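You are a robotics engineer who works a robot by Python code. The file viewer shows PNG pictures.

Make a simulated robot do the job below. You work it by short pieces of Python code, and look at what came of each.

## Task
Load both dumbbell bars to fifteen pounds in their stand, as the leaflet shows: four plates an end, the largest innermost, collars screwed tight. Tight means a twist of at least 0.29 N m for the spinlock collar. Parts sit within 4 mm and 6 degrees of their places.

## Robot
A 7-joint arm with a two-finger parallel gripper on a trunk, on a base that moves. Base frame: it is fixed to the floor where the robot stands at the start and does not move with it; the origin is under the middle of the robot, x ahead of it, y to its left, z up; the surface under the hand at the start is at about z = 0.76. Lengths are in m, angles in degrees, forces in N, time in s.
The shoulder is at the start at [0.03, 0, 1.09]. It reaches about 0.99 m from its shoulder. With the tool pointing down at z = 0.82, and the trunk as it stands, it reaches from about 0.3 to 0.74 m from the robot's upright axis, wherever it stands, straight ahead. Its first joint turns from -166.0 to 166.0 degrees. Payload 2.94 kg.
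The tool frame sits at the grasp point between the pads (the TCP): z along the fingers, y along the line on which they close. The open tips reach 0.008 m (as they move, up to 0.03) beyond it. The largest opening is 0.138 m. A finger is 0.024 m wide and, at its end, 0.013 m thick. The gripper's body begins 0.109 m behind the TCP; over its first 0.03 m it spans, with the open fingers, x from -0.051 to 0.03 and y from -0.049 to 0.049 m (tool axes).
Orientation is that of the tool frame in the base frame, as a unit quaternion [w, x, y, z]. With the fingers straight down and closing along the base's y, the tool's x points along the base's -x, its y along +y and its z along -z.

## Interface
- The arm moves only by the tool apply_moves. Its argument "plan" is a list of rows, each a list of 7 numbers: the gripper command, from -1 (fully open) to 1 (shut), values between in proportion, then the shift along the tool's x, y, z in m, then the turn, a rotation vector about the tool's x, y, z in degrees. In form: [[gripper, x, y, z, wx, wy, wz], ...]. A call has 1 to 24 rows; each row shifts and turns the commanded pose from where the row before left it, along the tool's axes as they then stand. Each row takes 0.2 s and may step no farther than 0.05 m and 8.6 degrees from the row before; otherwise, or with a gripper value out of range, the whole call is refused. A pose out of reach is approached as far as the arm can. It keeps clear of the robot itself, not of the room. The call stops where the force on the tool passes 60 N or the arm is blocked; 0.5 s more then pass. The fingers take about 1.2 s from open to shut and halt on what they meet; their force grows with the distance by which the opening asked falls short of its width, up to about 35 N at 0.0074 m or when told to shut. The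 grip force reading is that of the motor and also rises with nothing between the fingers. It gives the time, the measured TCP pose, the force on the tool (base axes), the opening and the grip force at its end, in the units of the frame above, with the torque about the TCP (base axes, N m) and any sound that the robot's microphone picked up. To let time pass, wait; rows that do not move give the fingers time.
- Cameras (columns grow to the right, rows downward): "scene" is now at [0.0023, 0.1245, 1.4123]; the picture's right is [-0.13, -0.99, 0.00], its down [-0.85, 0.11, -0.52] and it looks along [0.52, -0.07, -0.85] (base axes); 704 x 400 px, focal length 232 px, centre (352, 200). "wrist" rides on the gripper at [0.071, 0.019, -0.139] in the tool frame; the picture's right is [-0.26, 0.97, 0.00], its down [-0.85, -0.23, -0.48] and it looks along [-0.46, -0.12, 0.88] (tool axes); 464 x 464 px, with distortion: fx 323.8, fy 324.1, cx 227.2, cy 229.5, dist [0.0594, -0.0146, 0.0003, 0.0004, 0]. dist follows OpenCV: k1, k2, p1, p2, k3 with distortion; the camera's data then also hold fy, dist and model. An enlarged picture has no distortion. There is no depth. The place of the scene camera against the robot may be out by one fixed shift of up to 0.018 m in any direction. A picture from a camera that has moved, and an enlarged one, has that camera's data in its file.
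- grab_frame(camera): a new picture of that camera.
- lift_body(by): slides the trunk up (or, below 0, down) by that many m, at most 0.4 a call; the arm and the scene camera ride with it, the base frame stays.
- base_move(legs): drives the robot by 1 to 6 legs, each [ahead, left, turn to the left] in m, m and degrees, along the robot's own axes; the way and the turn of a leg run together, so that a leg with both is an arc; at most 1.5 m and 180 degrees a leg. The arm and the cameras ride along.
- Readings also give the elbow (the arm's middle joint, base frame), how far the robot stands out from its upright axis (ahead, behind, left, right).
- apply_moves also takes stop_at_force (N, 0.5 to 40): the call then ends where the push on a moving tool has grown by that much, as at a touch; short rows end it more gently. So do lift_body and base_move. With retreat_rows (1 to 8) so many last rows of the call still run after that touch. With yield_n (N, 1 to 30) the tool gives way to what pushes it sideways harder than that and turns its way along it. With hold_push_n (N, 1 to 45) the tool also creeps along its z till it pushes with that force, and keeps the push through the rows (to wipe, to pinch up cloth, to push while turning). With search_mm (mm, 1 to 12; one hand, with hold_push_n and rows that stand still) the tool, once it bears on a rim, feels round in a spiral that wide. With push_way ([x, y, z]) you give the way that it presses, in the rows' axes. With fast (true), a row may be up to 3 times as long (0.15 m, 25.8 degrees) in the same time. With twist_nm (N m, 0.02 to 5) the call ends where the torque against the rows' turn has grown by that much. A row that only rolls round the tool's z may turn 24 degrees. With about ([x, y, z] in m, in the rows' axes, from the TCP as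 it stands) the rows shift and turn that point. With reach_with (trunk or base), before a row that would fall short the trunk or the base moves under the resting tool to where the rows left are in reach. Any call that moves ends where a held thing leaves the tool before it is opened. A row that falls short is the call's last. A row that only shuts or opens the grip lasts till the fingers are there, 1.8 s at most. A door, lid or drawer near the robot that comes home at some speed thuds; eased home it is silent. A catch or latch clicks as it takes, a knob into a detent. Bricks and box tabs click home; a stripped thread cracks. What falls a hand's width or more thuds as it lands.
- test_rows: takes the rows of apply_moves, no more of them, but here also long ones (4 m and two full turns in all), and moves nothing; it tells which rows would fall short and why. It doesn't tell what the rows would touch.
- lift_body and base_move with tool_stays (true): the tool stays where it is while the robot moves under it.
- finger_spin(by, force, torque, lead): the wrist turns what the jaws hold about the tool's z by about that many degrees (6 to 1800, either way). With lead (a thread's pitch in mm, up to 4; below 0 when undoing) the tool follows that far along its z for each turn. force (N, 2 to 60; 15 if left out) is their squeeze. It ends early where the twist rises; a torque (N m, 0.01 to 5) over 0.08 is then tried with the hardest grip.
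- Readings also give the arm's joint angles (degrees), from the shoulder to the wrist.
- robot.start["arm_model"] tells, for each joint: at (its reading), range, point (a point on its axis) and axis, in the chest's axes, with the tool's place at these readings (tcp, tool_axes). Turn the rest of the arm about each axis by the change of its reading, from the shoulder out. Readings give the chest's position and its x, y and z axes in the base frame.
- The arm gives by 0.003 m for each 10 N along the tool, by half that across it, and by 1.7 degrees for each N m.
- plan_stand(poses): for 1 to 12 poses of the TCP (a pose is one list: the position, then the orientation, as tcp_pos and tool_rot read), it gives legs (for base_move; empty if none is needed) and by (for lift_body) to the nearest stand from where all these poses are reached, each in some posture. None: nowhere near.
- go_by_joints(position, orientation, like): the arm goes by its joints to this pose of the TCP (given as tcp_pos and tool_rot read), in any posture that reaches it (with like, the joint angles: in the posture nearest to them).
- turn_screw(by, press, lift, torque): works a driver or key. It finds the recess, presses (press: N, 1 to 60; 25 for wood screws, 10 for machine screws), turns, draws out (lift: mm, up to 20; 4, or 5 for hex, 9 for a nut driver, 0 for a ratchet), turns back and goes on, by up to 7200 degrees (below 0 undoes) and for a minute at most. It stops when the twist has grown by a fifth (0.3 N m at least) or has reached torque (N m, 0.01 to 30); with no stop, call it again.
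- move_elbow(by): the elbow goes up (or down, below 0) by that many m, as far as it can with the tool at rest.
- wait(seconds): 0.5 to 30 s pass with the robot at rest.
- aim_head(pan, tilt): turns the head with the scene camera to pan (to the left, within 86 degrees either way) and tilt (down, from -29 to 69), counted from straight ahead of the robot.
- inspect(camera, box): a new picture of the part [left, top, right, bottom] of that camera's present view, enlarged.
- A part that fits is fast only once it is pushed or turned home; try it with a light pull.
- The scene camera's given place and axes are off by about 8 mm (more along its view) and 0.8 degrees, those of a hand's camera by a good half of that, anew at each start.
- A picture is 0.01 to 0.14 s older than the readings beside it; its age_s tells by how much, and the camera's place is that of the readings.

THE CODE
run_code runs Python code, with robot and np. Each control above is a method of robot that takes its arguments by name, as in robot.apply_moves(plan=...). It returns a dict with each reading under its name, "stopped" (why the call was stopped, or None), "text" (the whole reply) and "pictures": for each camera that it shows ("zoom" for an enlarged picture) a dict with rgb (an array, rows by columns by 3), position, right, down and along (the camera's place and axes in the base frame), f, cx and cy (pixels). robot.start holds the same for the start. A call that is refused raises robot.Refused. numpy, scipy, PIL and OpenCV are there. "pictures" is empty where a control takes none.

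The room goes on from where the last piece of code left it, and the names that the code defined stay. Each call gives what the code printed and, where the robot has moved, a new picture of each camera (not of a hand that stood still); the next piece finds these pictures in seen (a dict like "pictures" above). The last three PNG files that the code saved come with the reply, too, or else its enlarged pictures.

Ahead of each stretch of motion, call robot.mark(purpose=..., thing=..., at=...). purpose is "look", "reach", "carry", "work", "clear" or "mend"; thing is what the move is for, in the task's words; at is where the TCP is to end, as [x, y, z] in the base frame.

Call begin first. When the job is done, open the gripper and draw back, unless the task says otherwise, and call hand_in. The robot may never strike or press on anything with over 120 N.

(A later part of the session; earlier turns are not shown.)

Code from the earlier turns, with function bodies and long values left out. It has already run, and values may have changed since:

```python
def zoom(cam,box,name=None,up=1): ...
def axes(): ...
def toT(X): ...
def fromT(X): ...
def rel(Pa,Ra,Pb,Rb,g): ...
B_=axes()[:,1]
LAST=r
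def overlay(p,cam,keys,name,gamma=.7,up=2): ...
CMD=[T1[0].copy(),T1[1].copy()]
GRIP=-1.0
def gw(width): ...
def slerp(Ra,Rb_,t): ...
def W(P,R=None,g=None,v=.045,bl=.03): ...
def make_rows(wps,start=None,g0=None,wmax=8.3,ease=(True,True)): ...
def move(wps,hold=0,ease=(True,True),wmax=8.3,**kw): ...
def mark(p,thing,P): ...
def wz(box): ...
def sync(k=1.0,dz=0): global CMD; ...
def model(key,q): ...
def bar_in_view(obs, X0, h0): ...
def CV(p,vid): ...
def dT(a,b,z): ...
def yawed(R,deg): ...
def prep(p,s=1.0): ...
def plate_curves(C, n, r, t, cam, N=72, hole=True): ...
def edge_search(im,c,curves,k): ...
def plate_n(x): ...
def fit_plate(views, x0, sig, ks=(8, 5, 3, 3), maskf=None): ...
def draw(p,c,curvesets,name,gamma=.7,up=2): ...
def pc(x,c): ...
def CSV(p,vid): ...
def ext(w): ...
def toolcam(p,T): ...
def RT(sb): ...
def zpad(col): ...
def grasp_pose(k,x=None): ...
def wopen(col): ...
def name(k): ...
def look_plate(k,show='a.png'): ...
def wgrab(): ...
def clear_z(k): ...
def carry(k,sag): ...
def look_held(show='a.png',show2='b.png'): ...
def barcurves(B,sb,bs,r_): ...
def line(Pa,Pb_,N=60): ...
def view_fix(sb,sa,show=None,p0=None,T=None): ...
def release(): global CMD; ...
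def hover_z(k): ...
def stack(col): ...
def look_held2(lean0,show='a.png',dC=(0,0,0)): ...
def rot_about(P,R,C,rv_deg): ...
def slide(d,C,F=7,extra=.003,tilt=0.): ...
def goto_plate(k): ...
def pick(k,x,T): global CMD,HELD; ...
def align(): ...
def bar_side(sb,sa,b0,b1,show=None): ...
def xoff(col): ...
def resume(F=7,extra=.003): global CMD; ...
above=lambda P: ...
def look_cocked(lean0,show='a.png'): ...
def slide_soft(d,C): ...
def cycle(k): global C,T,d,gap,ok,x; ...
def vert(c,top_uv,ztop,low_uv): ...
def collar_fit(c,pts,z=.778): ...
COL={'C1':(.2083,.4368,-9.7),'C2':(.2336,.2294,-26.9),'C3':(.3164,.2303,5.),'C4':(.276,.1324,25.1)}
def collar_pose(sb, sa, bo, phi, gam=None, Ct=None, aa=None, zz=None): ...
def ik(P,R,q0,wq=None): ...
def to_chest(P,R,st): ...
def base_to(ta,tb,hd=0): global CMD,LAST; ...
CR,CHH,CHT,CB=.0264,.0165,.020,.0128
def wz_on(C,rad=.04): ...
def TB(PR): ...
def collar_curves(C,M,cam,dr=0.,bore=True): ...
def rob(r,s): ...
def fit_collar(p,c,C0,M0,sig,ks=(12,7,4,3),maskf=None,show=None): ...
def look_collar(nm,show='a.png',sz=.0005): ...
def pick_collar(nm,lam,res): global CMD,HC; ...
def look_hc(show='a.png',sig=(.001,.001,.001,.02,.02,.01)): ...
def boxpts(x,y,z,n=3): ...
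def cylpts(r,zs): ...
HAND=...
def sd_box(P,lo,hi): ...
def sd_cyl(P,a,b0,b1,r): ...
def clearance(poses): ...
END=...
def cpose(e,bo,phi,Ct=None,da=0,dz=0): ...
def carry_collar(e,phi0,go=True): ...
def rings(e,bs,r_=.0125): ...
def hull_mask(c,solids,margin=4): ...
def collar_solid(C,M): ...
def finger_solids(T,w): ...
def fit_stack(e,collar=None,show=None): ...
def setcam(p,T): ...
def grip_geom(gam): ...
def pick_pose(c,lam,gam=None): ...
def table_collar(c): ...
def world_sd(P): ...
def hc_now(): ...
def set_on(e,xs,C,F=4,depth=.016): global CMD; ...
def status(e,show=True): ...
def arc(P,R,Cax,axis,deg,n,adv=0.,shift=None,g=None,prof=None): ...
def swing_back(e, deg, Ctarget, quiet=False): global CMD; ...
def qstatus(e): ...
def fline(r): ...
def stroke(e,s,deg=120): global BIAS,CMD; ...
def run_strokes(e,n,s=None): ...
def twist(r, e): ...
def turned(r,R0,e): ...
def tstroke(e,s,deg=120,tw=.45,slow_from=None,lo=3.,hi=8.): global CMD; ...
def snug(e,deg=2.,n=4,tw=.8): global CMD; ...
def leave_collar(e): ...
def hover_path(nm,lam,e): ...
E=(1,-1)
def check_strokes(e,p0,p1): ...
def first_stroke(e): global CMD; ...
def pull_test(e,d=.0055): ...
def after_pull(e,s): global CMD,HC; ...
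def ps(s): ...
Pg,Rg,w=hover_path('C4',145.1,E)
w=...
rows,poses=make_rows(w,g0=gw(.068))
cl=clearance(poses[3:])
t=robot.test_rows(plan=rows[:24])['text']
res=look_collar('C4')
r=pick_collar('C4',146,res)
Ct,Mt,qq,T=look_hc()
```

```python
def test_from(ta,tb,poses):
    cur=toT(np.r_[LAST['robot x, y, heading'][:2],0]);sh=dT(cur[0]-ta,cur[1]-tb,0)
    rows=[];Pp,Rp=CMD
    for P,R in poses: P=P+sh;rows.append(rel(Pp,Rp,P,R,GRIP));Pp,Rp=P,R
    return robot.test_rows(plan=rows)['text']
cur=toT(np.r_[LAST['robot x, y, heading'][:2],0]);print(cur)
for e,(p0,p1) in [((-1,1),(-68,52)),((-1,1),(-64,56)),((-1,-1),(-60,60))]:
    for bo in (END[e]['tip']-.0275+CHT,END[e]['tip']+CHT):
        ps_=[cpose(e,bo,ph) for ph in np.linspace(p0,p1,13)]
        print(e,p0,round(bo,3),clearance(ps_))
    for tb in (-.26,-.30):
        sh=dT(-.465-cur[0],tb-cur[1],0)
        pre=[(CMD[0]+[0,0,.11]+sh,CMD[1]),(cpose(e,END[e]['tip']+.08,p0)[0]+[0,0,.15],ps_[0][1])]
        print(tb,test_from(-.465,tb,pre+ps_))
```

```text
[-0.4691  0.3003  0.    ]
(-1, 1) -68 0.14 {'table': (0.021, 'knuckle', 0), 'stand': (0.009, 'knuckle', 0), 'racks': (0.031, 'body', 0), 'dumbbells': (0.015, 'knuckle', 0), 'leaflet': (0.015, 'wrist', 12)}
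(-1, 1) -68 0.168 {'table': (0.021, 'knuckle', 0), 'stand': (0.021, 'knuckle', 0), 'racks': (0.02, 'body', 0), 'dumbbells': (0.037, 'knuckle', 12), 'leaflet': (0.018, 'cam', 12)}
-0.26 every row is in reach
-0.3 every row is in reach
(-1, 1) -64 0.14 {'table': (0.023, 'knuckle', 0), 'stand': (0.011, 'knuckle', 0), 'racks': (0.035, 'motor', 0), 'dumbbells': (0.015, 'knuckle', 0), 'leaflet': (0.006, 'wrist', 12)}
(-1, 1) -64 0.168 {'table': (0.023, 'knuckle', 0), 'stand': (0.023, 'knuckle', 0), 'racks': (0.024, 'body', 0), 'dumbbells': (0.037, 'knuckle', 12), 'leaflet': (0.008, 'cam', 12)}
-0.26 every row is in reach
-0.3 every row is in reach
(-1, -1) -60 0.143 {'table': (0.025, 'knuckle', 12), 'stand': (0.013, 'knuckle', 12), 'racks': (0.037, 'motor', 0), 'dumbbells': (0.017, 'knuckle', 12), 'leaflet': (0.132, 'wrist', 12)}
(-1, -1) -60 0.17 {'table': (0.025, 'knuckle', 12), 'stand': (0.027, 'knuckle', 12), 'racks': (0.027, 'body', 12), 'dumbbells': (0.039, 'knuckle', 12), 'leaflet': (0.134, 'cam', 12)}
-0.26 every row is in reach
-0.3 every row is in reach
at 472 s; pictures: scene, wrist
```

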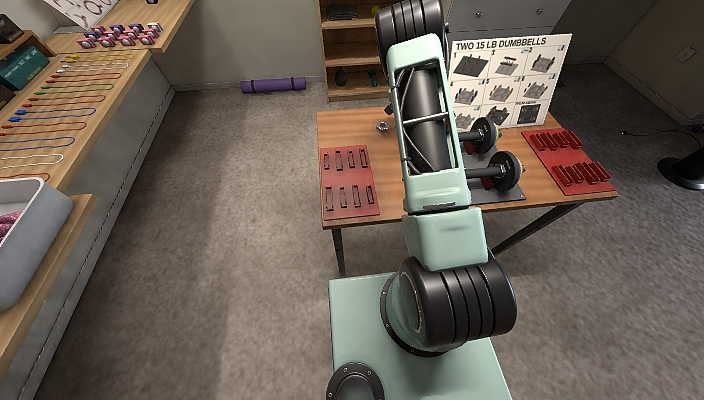

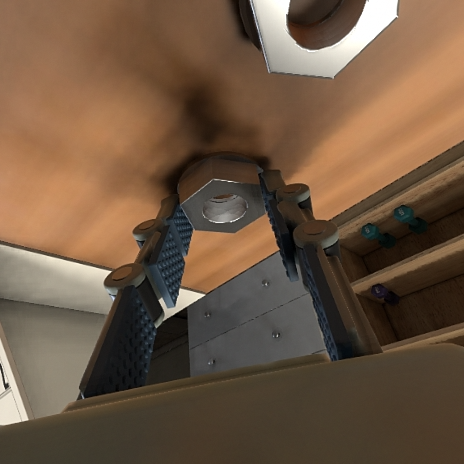

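```python
E=(-1,-1);TA,TBb=-.465,-.27
for k,v in HAND.items(): print(k,v.min(0),v.max(0))
Pp,Rp=cpose(E,END[E]['tip']+CHT+.012,-60)
sh=dT(cur[0]-TA,cur[1]-TBb,0)
Ptr=Pp+dT(0,-.05,.14)+sh
w=[W(CMD[0]+[0,0,.02],v=.02,bl=.005),W(CMD[0]+[0,0,.12]+dT(-.01,.01,0),v=.04,bl=.05),W(Ptr,Rp,v=.045)]
rows,poses=make_rows(w);print(len(rows),toT(Ptr),clearance(poses[2:]));print(robot.test_rows(plan=rows[:24])['text'])
print('drive',clearance([(Ptr-sh*t,Rp) for t in np.linspace(0,1,30)]))
print('collar z low',toT(Ptr+Rp@HC['C']))
# last collar from the right stand
for lam in (213.1,153.1):
    Pg,Rg=TB(pick_pose(COL['C2'],lam));print(lam,clearance([(Pg,Rg),(Pg+[0,0,.05],Rg),(Pg+[0,0,.1],Rg)]))
    for tb in (-.26,-.27,-.30):
        print(tb,test_from(TA,tb,[(CMD[0]+[0,0,.11]-dT(cur[0]-TA,cur[1]-tb,0),CMD[1]),(Pg+[0,0,.15],Rg),(Pg+[0,0,.05],Rg),(Pg,Rg)])[:200])
```

```text
body [-0.03  -0.049 -0.18 ] [ 0.03   0.049 -0.109]
motor [-0.051 -0.025 -0.18 ] [-0.03   0.025 -0.12 ]
cam [ 0.055  0.002 -0.19 ] [ 0.095  0.036 -0.138]
wrist [-0.05 -0.05 -0.31] [ 0.05  0.05 -0.2 ]
knuckle [-0.013 -0.058 -0.055] [0.013 0.058 0.   ]
16 [-0.0913  0.3212  0.9812] {'table': (0.11, 'knuckle', 0), 'stand': (0.122, 'knuckle', 0), 'racks': (0.13, 'knuckle', 11), 'dumbbells': (0.061, 'knuckle', 5), 'leaflet': (0.082, 'knuckle', 0)}
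every row is in reach
drive {'table': (0.165, 'knuckle', 29), 'stand': (0.153, 'knuckle', 25), 'racks': (0.132, 'knuckle', 0), 'dumbbells': (0.032, 'knuckle', 20), 'leaflet': (0.324, 'knuckle', 29)}
collar z low [-0.0824  0.338   0.9761]
213.1 {'table': (0.031, 'knuckle', 0), 'stand': (0.089, 'knuckle', 0), 'racks': (0.079, 'knuckle', 0), 'dumbbells': (0.02, 'cam', 0), 'leaflet': (0.142, 'body', 0)}
-0.26 every row is in reach
-0.27 every row is in reach
-0.3 would fall short: row 2, 3, 4 (row 2: the arm is stretched; short by 0.017 m and 2.0 degrees; no clear posture reaches the last pose from here; it does with the base 0.1 m ahead and 0.0 to the left; i
153.1 {'table': (0.031, 'knuckle', 0), 'stand': (0.048, 'knuckle', 0), 'racks': (0.084, 'cam', 0), 'dumbbells': (0.082, 'knuckle', 0), 'leaflet': (0.17, 'knuckle', 0)}
-0.26 would fall short: row 2, 3, 4 (row 2: the arm is stretched; short by 0.117 m and 1.0 degrees; no clear posture reaches the last pose from here; it does with the base 0.2 m ahead and 0.0 to the left; i
-0.27 would fall short: row 2, 3, 4 (row 2: the arm is stretched; short by 0.129 m and 1.0 degrees; no clear posture reaches the last pose from here; it does with the base 0.2 m ahead and 0.0 to the left; w
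-0.3 would fall short: row 2, 3, 4 (row 2: the arm is stretched; short by 0.164 m and 2.0 degrees; no clear posture reaches the last pose from here; it does with the base 0.141 m ahead and 0.141 to the lef
at 472 s; pictures: scene, wrist
```

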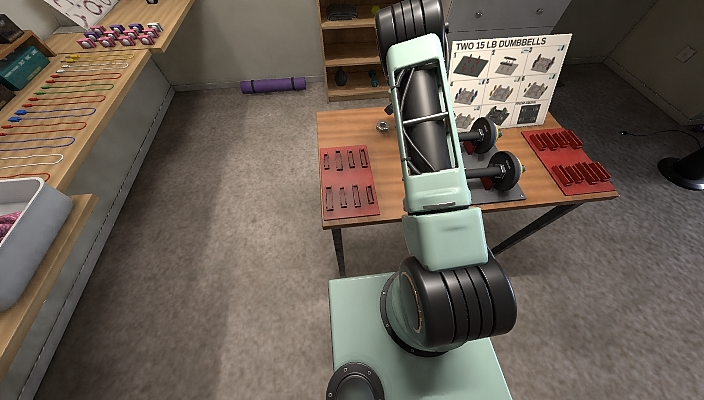

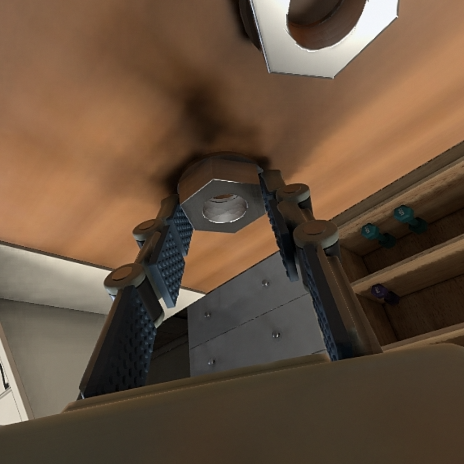

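```python
TBb=-.255;sh=dT(cur[0]-TA,cur[1]-TBb,0);Ptr=Pp+dT(0,-.05,.16)+sh
w=[W(CMD[0]+[0,0,.02],v=.02,bl=.005),W(CMD[0]+[0,0,.13]+dT(-.01,.01,0),v=.04,bl=.05),W(Ptr,Rp,v=.045)]
mark('carry','spinlock collar',cpose(E,END[E]['tip']+CHT-.003,-60)[0])
r=move(w);print(r['joint angles'],r['elbow'])
assert not r['stopped']
r=base_to(TA,TBb)
```

```text
t475.6 T [-0.0884  0.3053  0.9982] err mm [ 2.9 -0.9 -3. ] deg [-0.31  0.09  0.13] F [ 0.1 -0.1 -2.6] M [-0.03  0.04 -0.04] w 0.0458 gf 34.6 stop: None {}
[56.1, 29.5, 12.4, 133.7, 63.8, 78.0, -44.0] [0.0369, 0.1039, 1.3832]
[0.0019974944494130192, -0.55535578285517, 0.0]
t480.9 T [-0.0761 -0.2339  0.9995] err mm [-0.3  0.4  0.2] deg [-0.01  0.05  0.  ] F [-0.  -0.7 -2. ] M [-0.05  0.   -0.02] w 0.0458 gf 34.7 stop: None {}
base at [-0.4573 -0.249   0.    ] 13.2
at 481 s; pictures: scene, wrist
```

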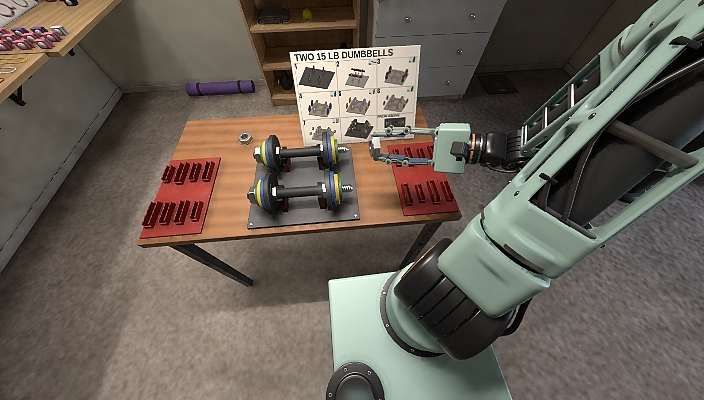

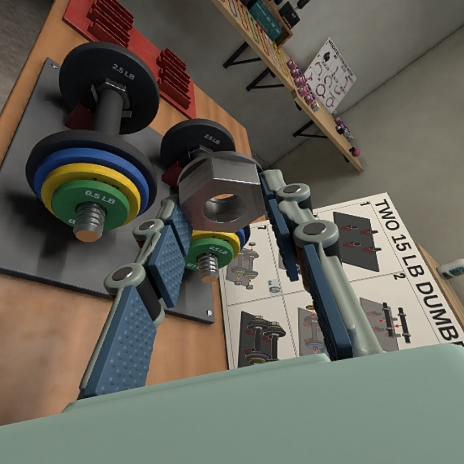

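```python
p,T=wgrab();overlay(p,'w',[],'x.png')
xs,q2,T=fit_stack(E,(T[0]+T[1]@HC['C'],T[1]@HC['M']),'b.png')
w=[W(Pp+dT(0,-.04,.05),Rp,v=.04,bl=.03),W(Pp+dT(0,-.015,0),v=.025,bl=.01),W(Pp,v=.015)]
rows,poses=make_rows(w);print(len(rows),clearance(poses));print(robot.test_rows(plan=rows[:24])['text'])
```

```text
stack face centre [-0.0783 -0.1226  0.8352] vs expected mm [ 0.   0.2 -0.1] q 0.89 138
8 {'table': (0.025, 'knuckle', 7), 'stand': (0.035, 'knuckle', 7), 'racks': (0.019, 'body', 6), 'dumbbells': (0.049, 'knuckle', 7), 'leaflet': (0.255, 'knuckle', 6)}
every row is in reach
at 481 s; pictures: scene, wrist, x.png, b.png
```

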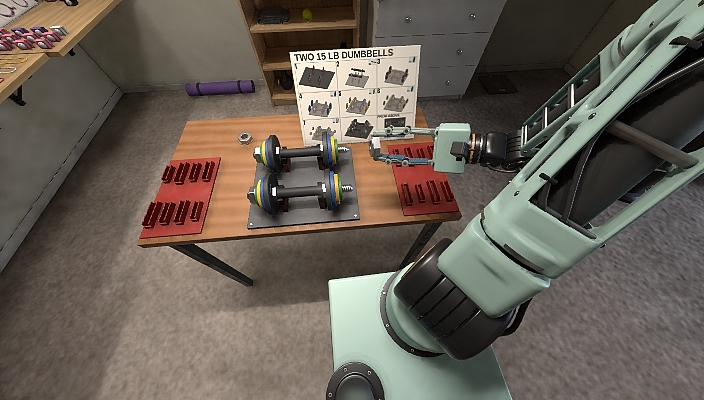

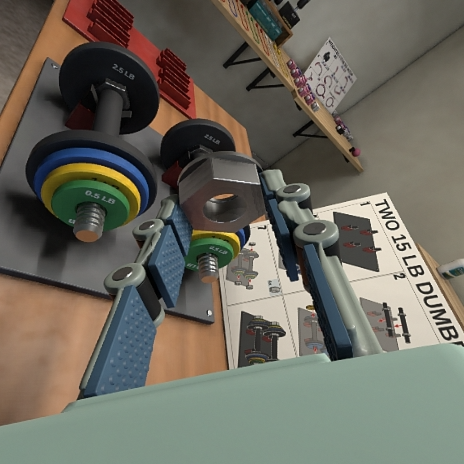

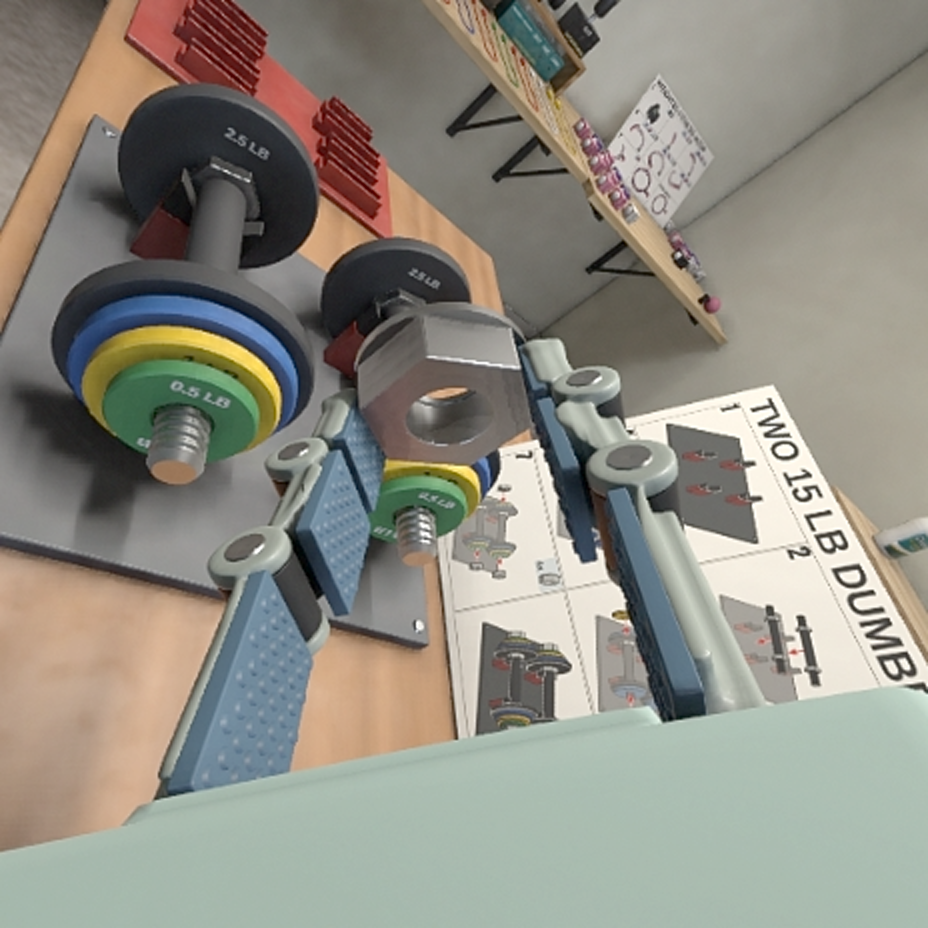

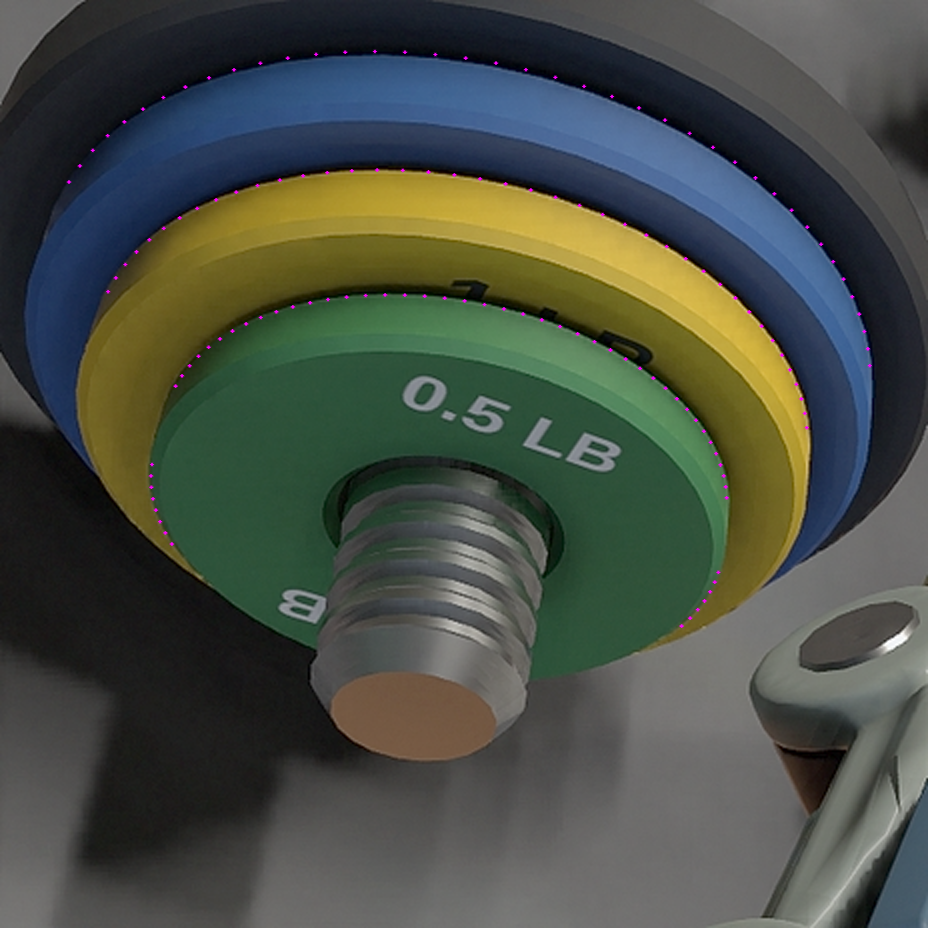

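```python
LEAF=[wgrab()]
r=move(w);print(r['joint angles'],r['elbow'])
Ct,Mt,xs,C,T=status(E)
LEAF.append(wgrab())
```

```text
t482.8 T [-0.0856 -0.1994  0.8423] err mm [ 1.6 -0.3  1.1] deg [-0.01  0.05 -0.03] F [ 0.5  0.2 -2.1] M [-0.06  0.02  0.01] w 0.0458 gf 35.2 stop: None {}
[54.2, 58.5, 12.0, 131.0, 69.8, 64.2, -67.6] [0.2543, -0.5023, 1.2495]
collar in tool [-0.0013 -0.0001  0.0202] tilt vs nominal deg [-0.15 -0.09  0.07] q 0.96 | table [-0.0767 -0.182   0.8364] axis [0.0022 1.     0.0025]
stack face centre [-0.0781 -0.123   0.8363] vs expected mm [ 0.2 -0.2  1. ] q 0.94 113
off axis mm [ 1.4 -0.7] flange to plate mm 38.96
at 483 s; pictures: scene, wrist, a.png, b.png
```

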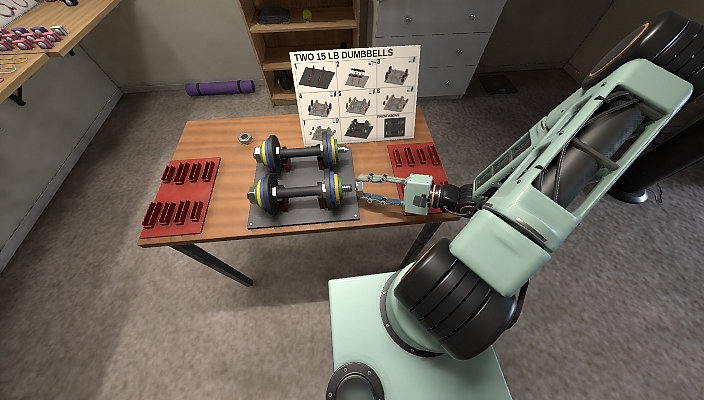

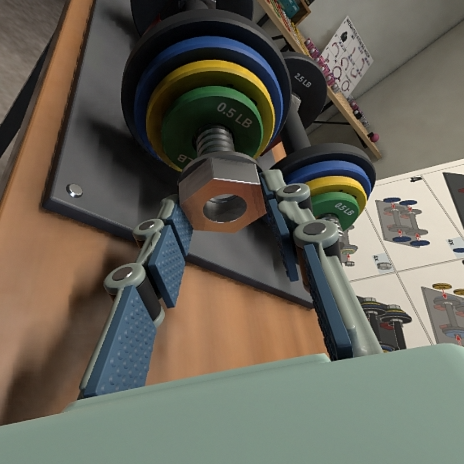

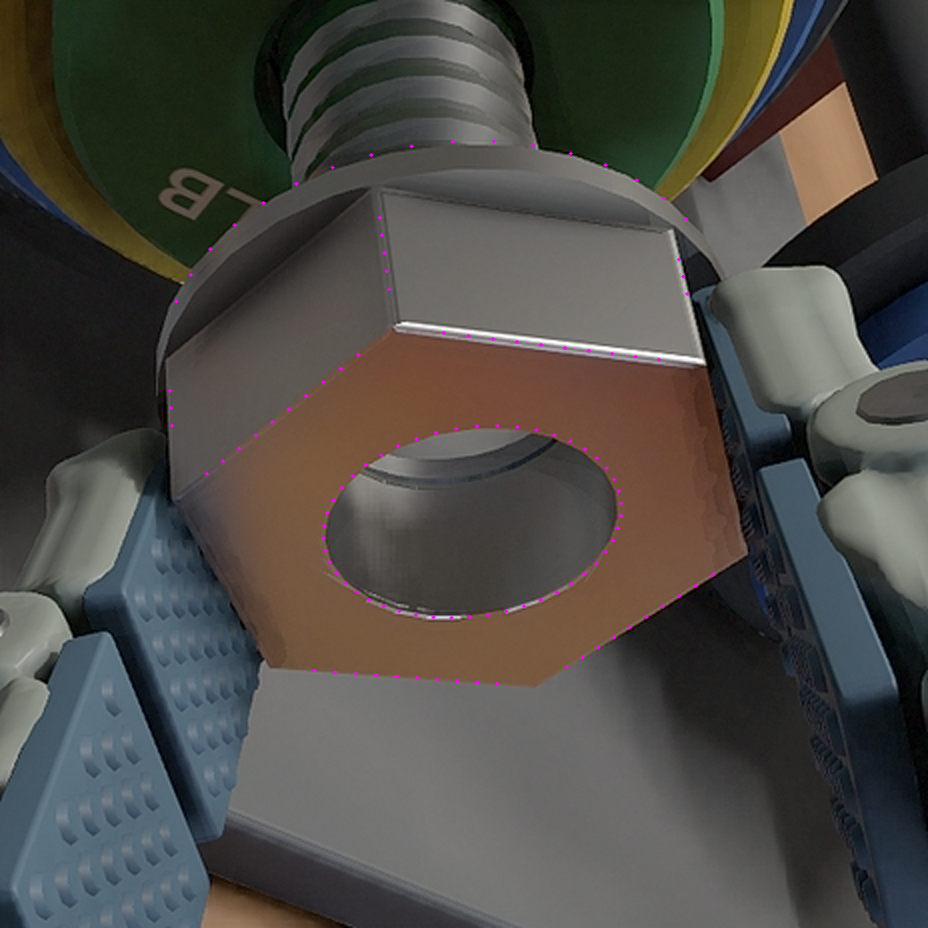

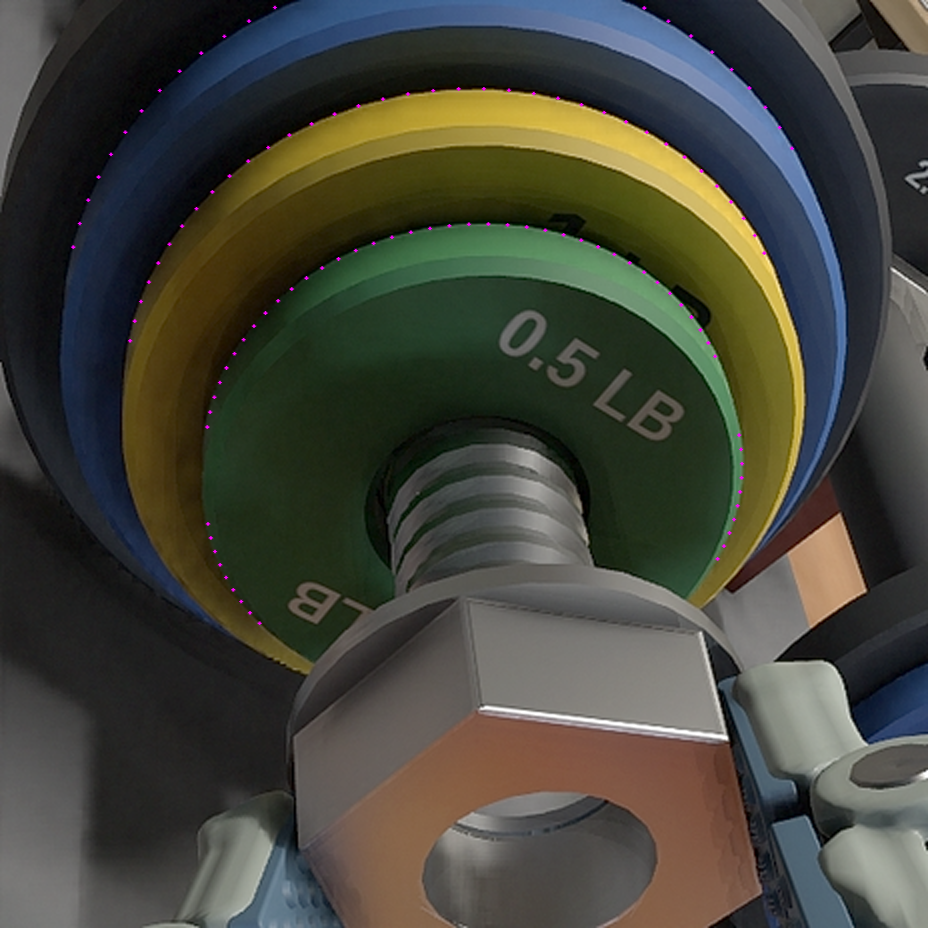

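```python
HC['C']=np.array([Ct[0],0,Ct[2]])
r=set_on(E,xs,C,F=6.5,depth=.012)
Ct,Mt,xs,C,T=status(E,show=False)
```

```text
correction [-1.4  0.   0.7] gap 0.0115
t484.9 T [-0.087  -0.186   0.8417] err mm [  1.5 -10.3  -0.3] deg [-0.34  0.22 -0.19] F [ 2.9 -1.5 -3.6] M [ 0.02 -0.    0.02] w 0.0458 gf 34.4 stop: stopped in row 8: the force on the tool changed by as much as was asked; the commanded pose now lies on the row's line, as far along as the tool got {}
collar at [-0.0782 -0.1684  0.8365] flange past the tip mm 2.1
collar in tool [-0.0014 -0.0001  0.0205] tilt vs nominal deg [-0.16  0.    0.04] q 0.9 | table [-0.078  -0.1682  0.8363] axis [ 0.0051  1.     -0.0036]
stack face centre [-0.0785 -0.1223  0.8357] vs expected mm [-0.2  0.5  0.4] q 0.94 113
off axis mm [ 0.5 -0.2] flange to plate mm 25.94
at 485 s; pictures: scene, wrist, 849_zoom.png, 852_zoom.png
```

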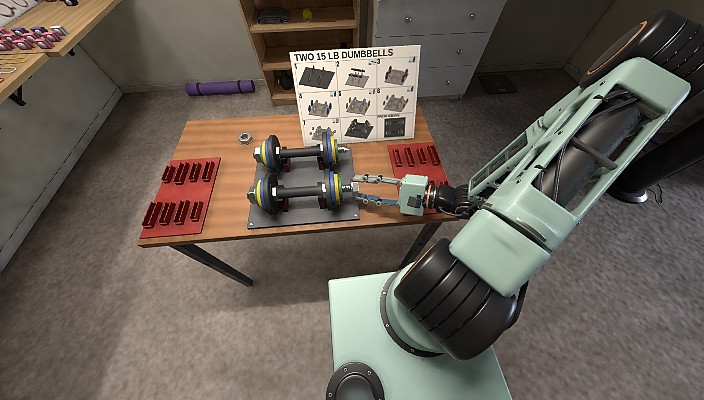

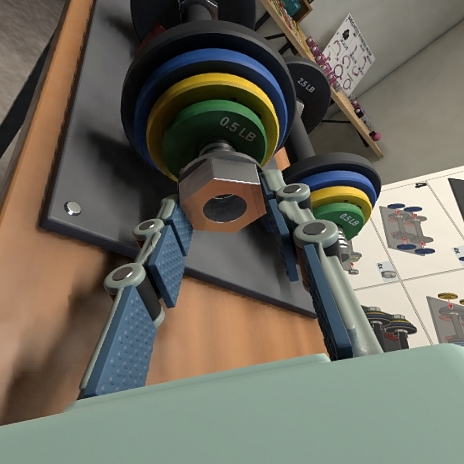

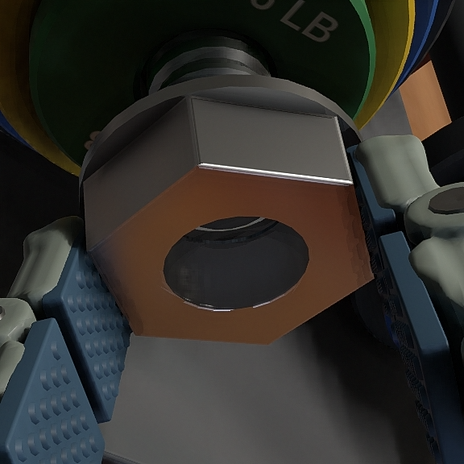

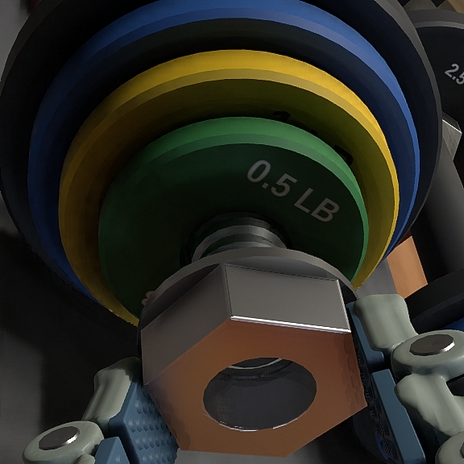

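```python
rows,poses=arc(CMD[0],CMD[1],CMD[0]+CMD[1]@HC['C'],-E[0]*B_,120,15);t=robot.test_rows(plan=rows)['text'];print(t,clearance(poses));assert 'every row' in t
r=first_stroke(E)
Ct,Mt,xs,C,T=status(E,show=False);print('T-CMD',((T[0]-CMD[0])@axes()*1e3).round(1))
LEAF.append(wgrab());SC1=robot.grab_frame(camera='scene');T1=T
z=zoom('scene',[330,60,530,220])
```

```text
every row is in reach {'table': (0.025, 'knuckle', 14), 'stand': (0.026, 'knuckle', 14), 'racks': (0.028, 'body', 14), 'dumbbells': (0.037, 'knuckle', 6), 'leaflet': (0.135, 'cam', 14)}
t488.3 T [-0.0697 -0.1845  0.8426] err mm [0.9 0.2 0.6] deg [ 0.17 -0.42  0.06] F [ 2.5 -5.  -3.8] M [-0.01 -0.07 -0.02] w 0.0458 gf 34.8 stop: None {}
clock: 488.3
tcp_pos: [0.3419, -0.1595, 0.8426]
tool_rot: [-0.62, 0.668, 0.41, -0.042]
contact_force: [3.5, -4.4, -3.8]
ft_torque: [0.0, -0.07, -0.02]
grip_width: 0.0458
finger_force: 34.8
joint angles: [19.2, 63.7, -4.7, 95.1, 46.3, 94.4, 74.8]
elbow: [0.3397, -0.3303, 1.2186]
joints allow a turn about the tool's z of: [110.0, -320.0]
trunk travel left (down, up): [-0.308, 0.145]
robot x, y, head
collar in tool [-0.0014 -0.0002  0.0201] tilt vs nominal deg [-0.67  0.03  0.23] q 0.98 | table [-0.0788 -0.1672  0.837 ] axis [ 0.0051  0.9999 -0.0096]
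stack face centre [-0.0781 -0.1232  0.8363] vs expected mm [ 0.2 -0.4  1. ] q 0.96 114
off axis mm [-0.7 -0.1] flange to plate mm 23.97
T-CMD [0.9 0.3 0.1]
at 488 s; pictures: scene, wrist, 858_zoom.png, 861_zoom.png, 864_zoom.png
```

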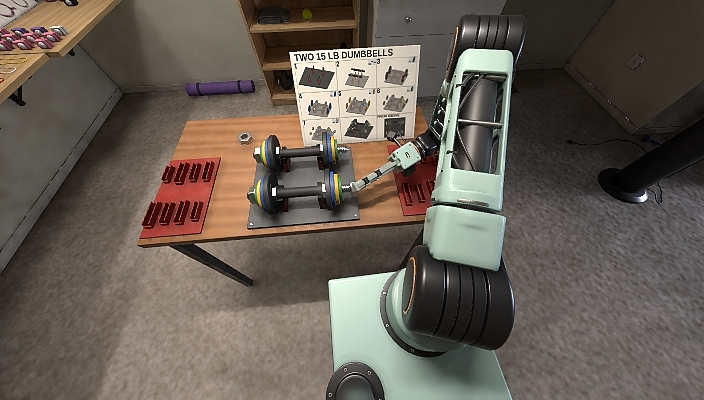

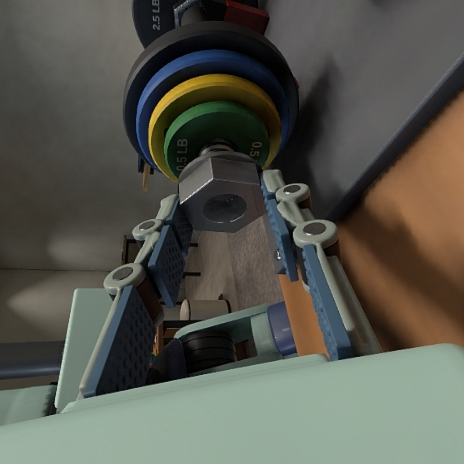

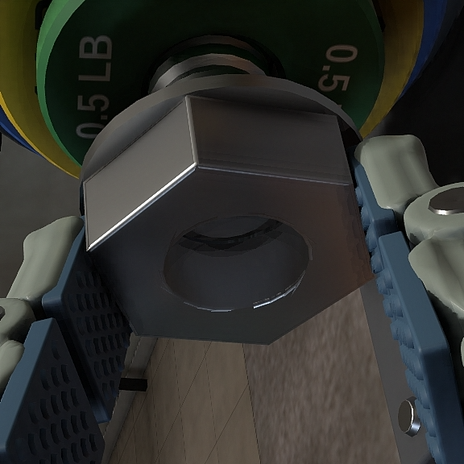

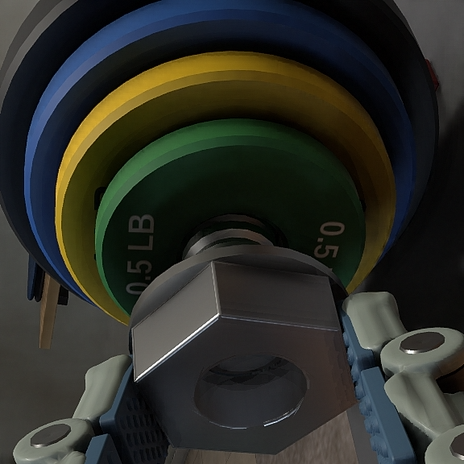

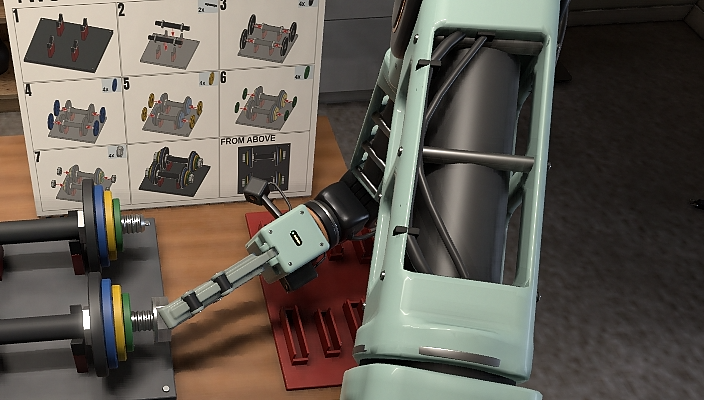

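```python
ZH=zoom('scene',[380,105,460,185]);ZHT=T1;ZHJ=LAST['joint angles'];ZHL=LAST
r=pull_test(E)
s=qstatus(E);ps(s)
```

```text
t489.4 T [-0.0697 -0.1846  0.8426] err mm [0.9 5.6 0.6] deg [ 0.17 -0.42  0.06] F [ 3.9  5.6 -4.3] M [-0.11 -0.05 -0.05] w 0.0458 gf 35.0 stop: None {}
moved out mm 0.1 pull N 5.4
gap 24.13 off [-0.1 -0.2  0.1] phase 0.7 q 0.94 0.97 xs [-0.078  -0.1233  0.8363]
at 489 s; pictures: scene, wrist, 866_zoom.png, 870_zoom.png, 873_zoom.png
```

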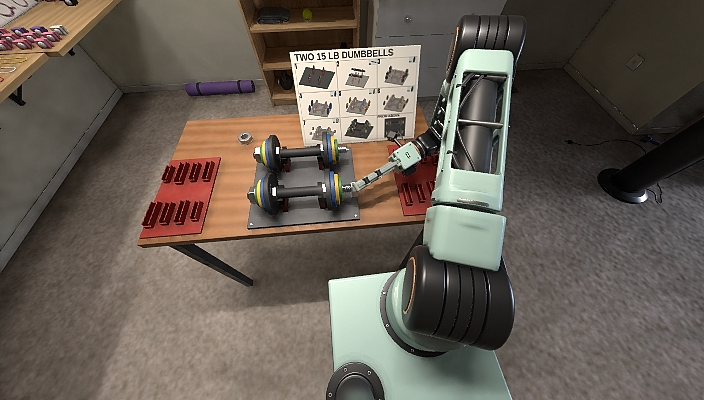

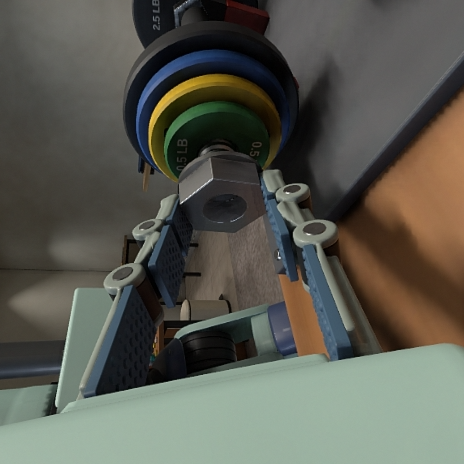

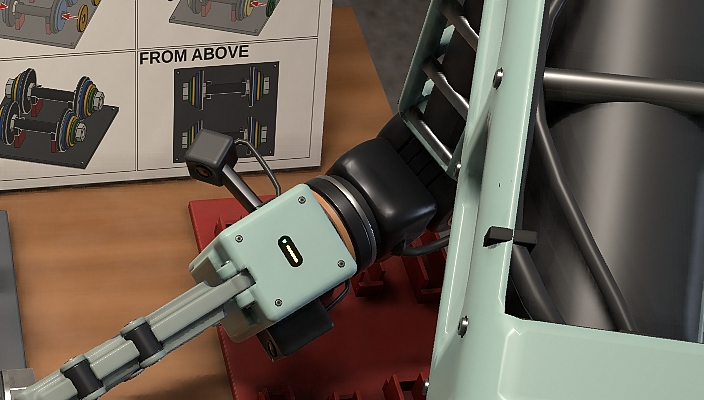

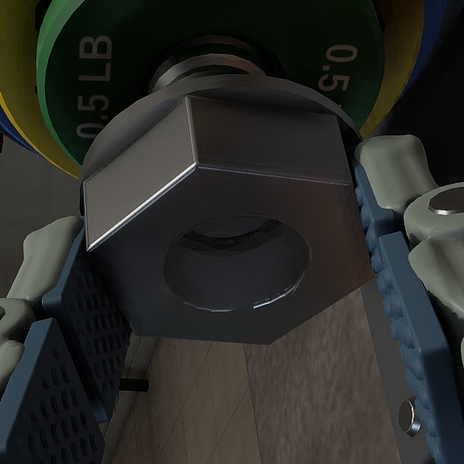

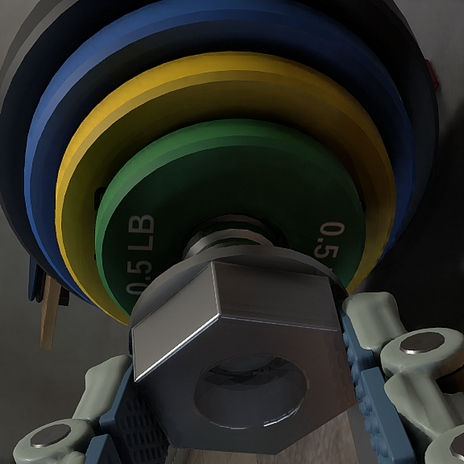

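```python
r=after_pull(E,s)
s=run_strokes(E,3);ps(s)
```

```text
t489.8 T [-0.0696 -0.1845  0.8425] err mm [0.1 0.  0.4] deg [ 0.17 -0.42  0.06] F [ 1.8  2.  -1.2] M [-0.14 -0.08  0.  ] w 0.0458 gf 34.2 stop: None {}
t492.5 T [-0.0891 -0.1849  0.8422] err mm [-1.6 -0.5  0.1] deg [-0.15 -0.18 -0.24] F [-0.5  0.4  0.4] M [-0.03  0.03 -0.02] w 0.0646 gf 0.1 stop: None {}
gap 24.01 in jaws off [-1.6 -0.5  0.7] phase 0.9 q 0.88 0.96 C [-0.0782 -0.1678  0.8364]
  stroke: F [-4.6 -0.4 -0.1] M [0.09 0.   0.25] w 0.0460 gf 21 stop None elbow z 1.2124
gap 22.15 in jaws off [1.3 0.5 0.1] phase 0.7 q 0.85 0.98 C [-0.0753 -0.166   0.8381]
  stroke: F [-7.5 -2.6 -2.7] M [ 0.02 -0.04  0.09] w 0.0457 gf 21 stop None elbow z 1.2148
gap 20.17 in jaws off [ 1.  -2.4  1.2] phase 0.8 q 0.96 0.95 C [-0.0776 -0.1631  0.8356]
  stroke: F [-0.3 -2.2  3.8] M [ 0.16 -0.04  0.05] w 0.0461 gf 20 stop None elbow z 1.217
gap 17.64 off [-1.4  0.5  0.7] phase 1.3 q 0.98 0.95 xs [-0.0784 -0.1229  0.8349]
at 511 s; pictures: scene, wrist, 898_zoom.png, 903_zoom.png, 906_zoom.png
```

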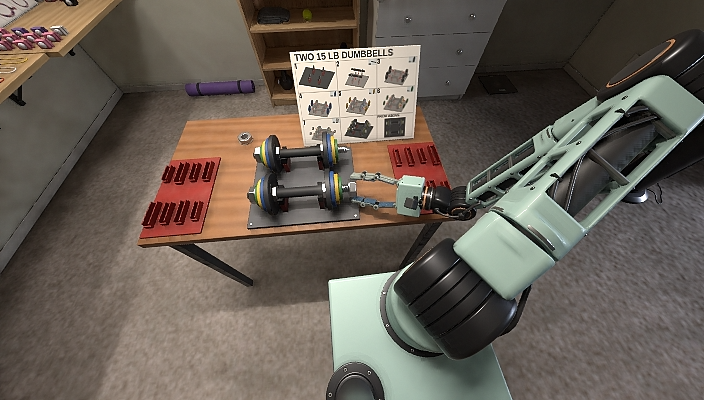

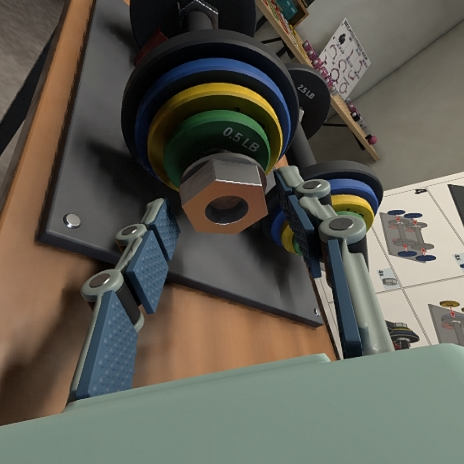

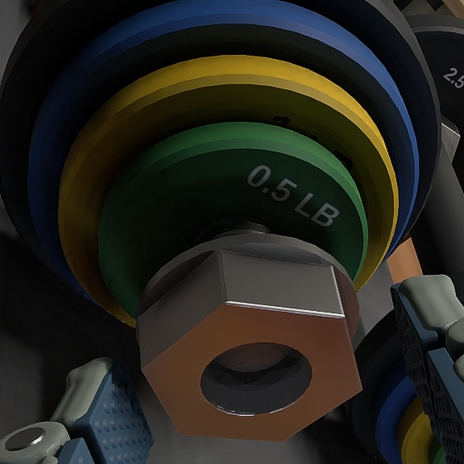

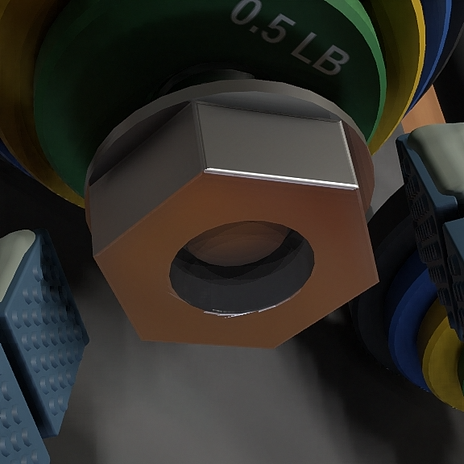

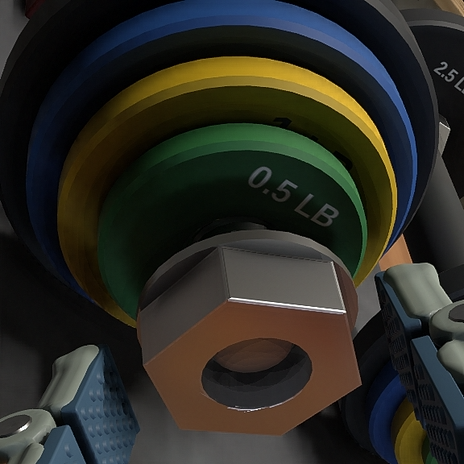

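```python
s=run_strokes(E,4,s);ps(s)
```

```text
gap 17.64 in jaws off [-1.4  0.5  0.7] phase 1.3 q 0.98 0.95 C [-0.0776 -0.1606  0.8351]
  stroke: F [-3.1  0.4  1.9] M [0.25 0.03 0.04] w 0.0462 gf 20 stop None elbow z 1.2177
gap 15.15 in jaws off [ 1.1 -0.4 -1.3] phase 1.2 q 0.97 0.97 C [-0.077  -0.1583  0.8346]
  stroke: F [-6.9 -1.2 -3.5] M [ 0.01 -0.02  0.08] w 0.0461 gf 21 stop None elbow z 1.2141
gap 13.41 in jaws off [-0.6  1.3  0.2] phase 1.1 q 0.95 0.96 C [-0.0776 -0.1568  0.8358]
  stroke: F [-3.9 -0.2  3.4] M [ 0.1  -0.    0.17] w 0.0457 gf 21 stop None elbow z 1.2148
gap 11.63 in jaws off [-0.2 -1.3  0. ] phase 1.1 q 0.93 0.97 C [-0.0783 -0.1551  0.8361]
  stroke: F [-5.2  0.4  5.5] M [ 0.03 -0.01 -0.06] w 0.0460 gf 21 stop None elbow z 1.218
gap 9.24 off [ 0.3  1.1 -0.3] phase 1.4 q 0.97 0.99 xs [-0.0781 -0.1231  0.8356]
at 536 s; pictures: scene, wrist, 931_zoom.png, 936_zoom.png, 939_zoom.png
```

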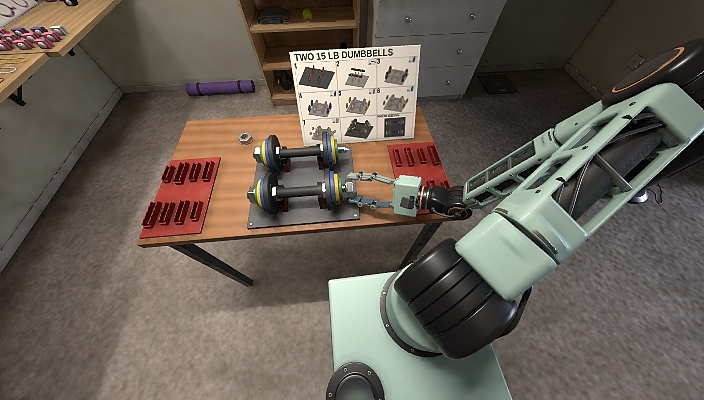

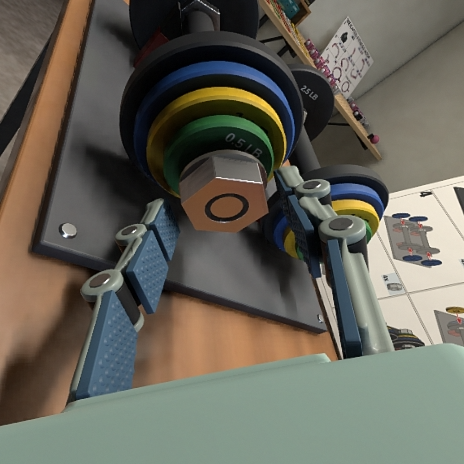

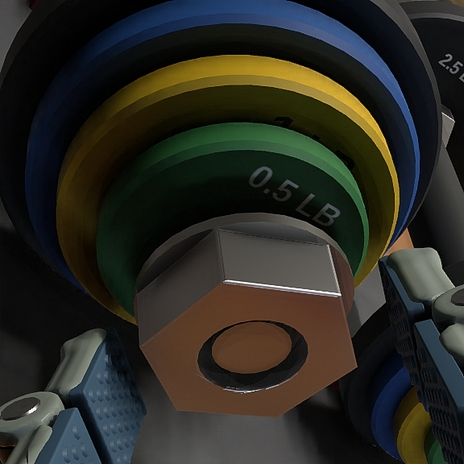

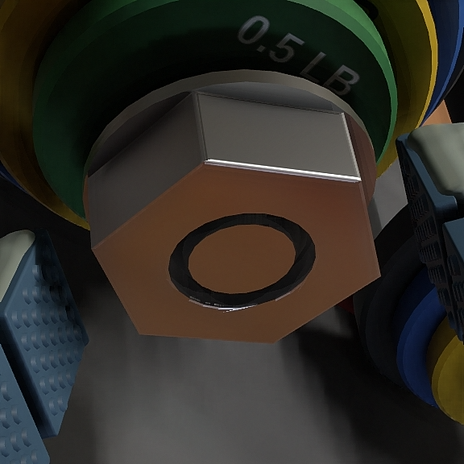

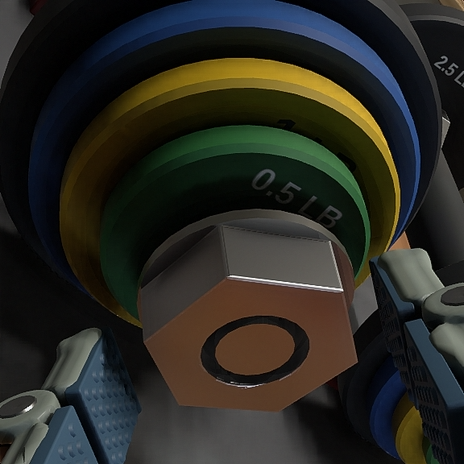

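```python
print(LAST['joint angles'],LAST['elbow'])
s=run_strokes(E,4,s);ps(s);print(LAST['joint angles'],LAST['elbow'])
```

```text
[61.7, 62.1, 22.4, 134.1, 70.1, 53.4, -69.0] [0.2345, -0.5351, 1.2279]
gap 9.24 in jaws off [ 0.3  1.1 -0.3] phase 1.4 q 0.97 0.99 C [-0.0769 -0.1524  0.8356]
  stroke: F [-6.9 -3.2 -2.4] M [ 0.08 -0.02  0.39] w 0.0460 gf 20 stop None elbow z 1.2188
gap 7.20 in jaws off [ 0.   0.3 -0.6] phase 1.1 q 0.95 0.96 C [-0.0773 -0.1506  0.8346]
  stroke: F [-4.   0.9  1. ] M [ 0.08 -0.03  0.23] w 0.0459 gf 21 stop None elbow z 1.216
gap 5.92 in jaws off [ 0.1  0.3 -1.4] phase 1.5 q 0.96 0.94 C [-0.0779 -0.1498  0.8357]
  stroke: F [-2.2  2.2 -1.9] M [ 0.17 -0.    0.27] w 0.0463 gf 20 stop None elbow z 1.2174
gap 4.16 in jaws off [ 0.   1.2 -0.1] phase -0.2 q 0.96 0.95 C [-0.0777 -0.1478  0.8361]
  stroke: F [-1.8 -1.6 -2.3] M [ 0.34 -0.06  0.17] w 0.0461 gf 20 stop None elbow z 1.222
gap 2.29 off [-0.6 -0.2 -0.9] phase 1.3 q 0.93 0.97 xs [-0.0786 -0.1227  0.8354]
[62.7, 62.9, 24.4, 134.6, 70.0, 51.5, -69.3] [0.2333, -0.5367, 1.2254]
at 560 s; pictures: scene, wrist, 964_zoom.png, 969_zoom.png, 972_zoom.png
```

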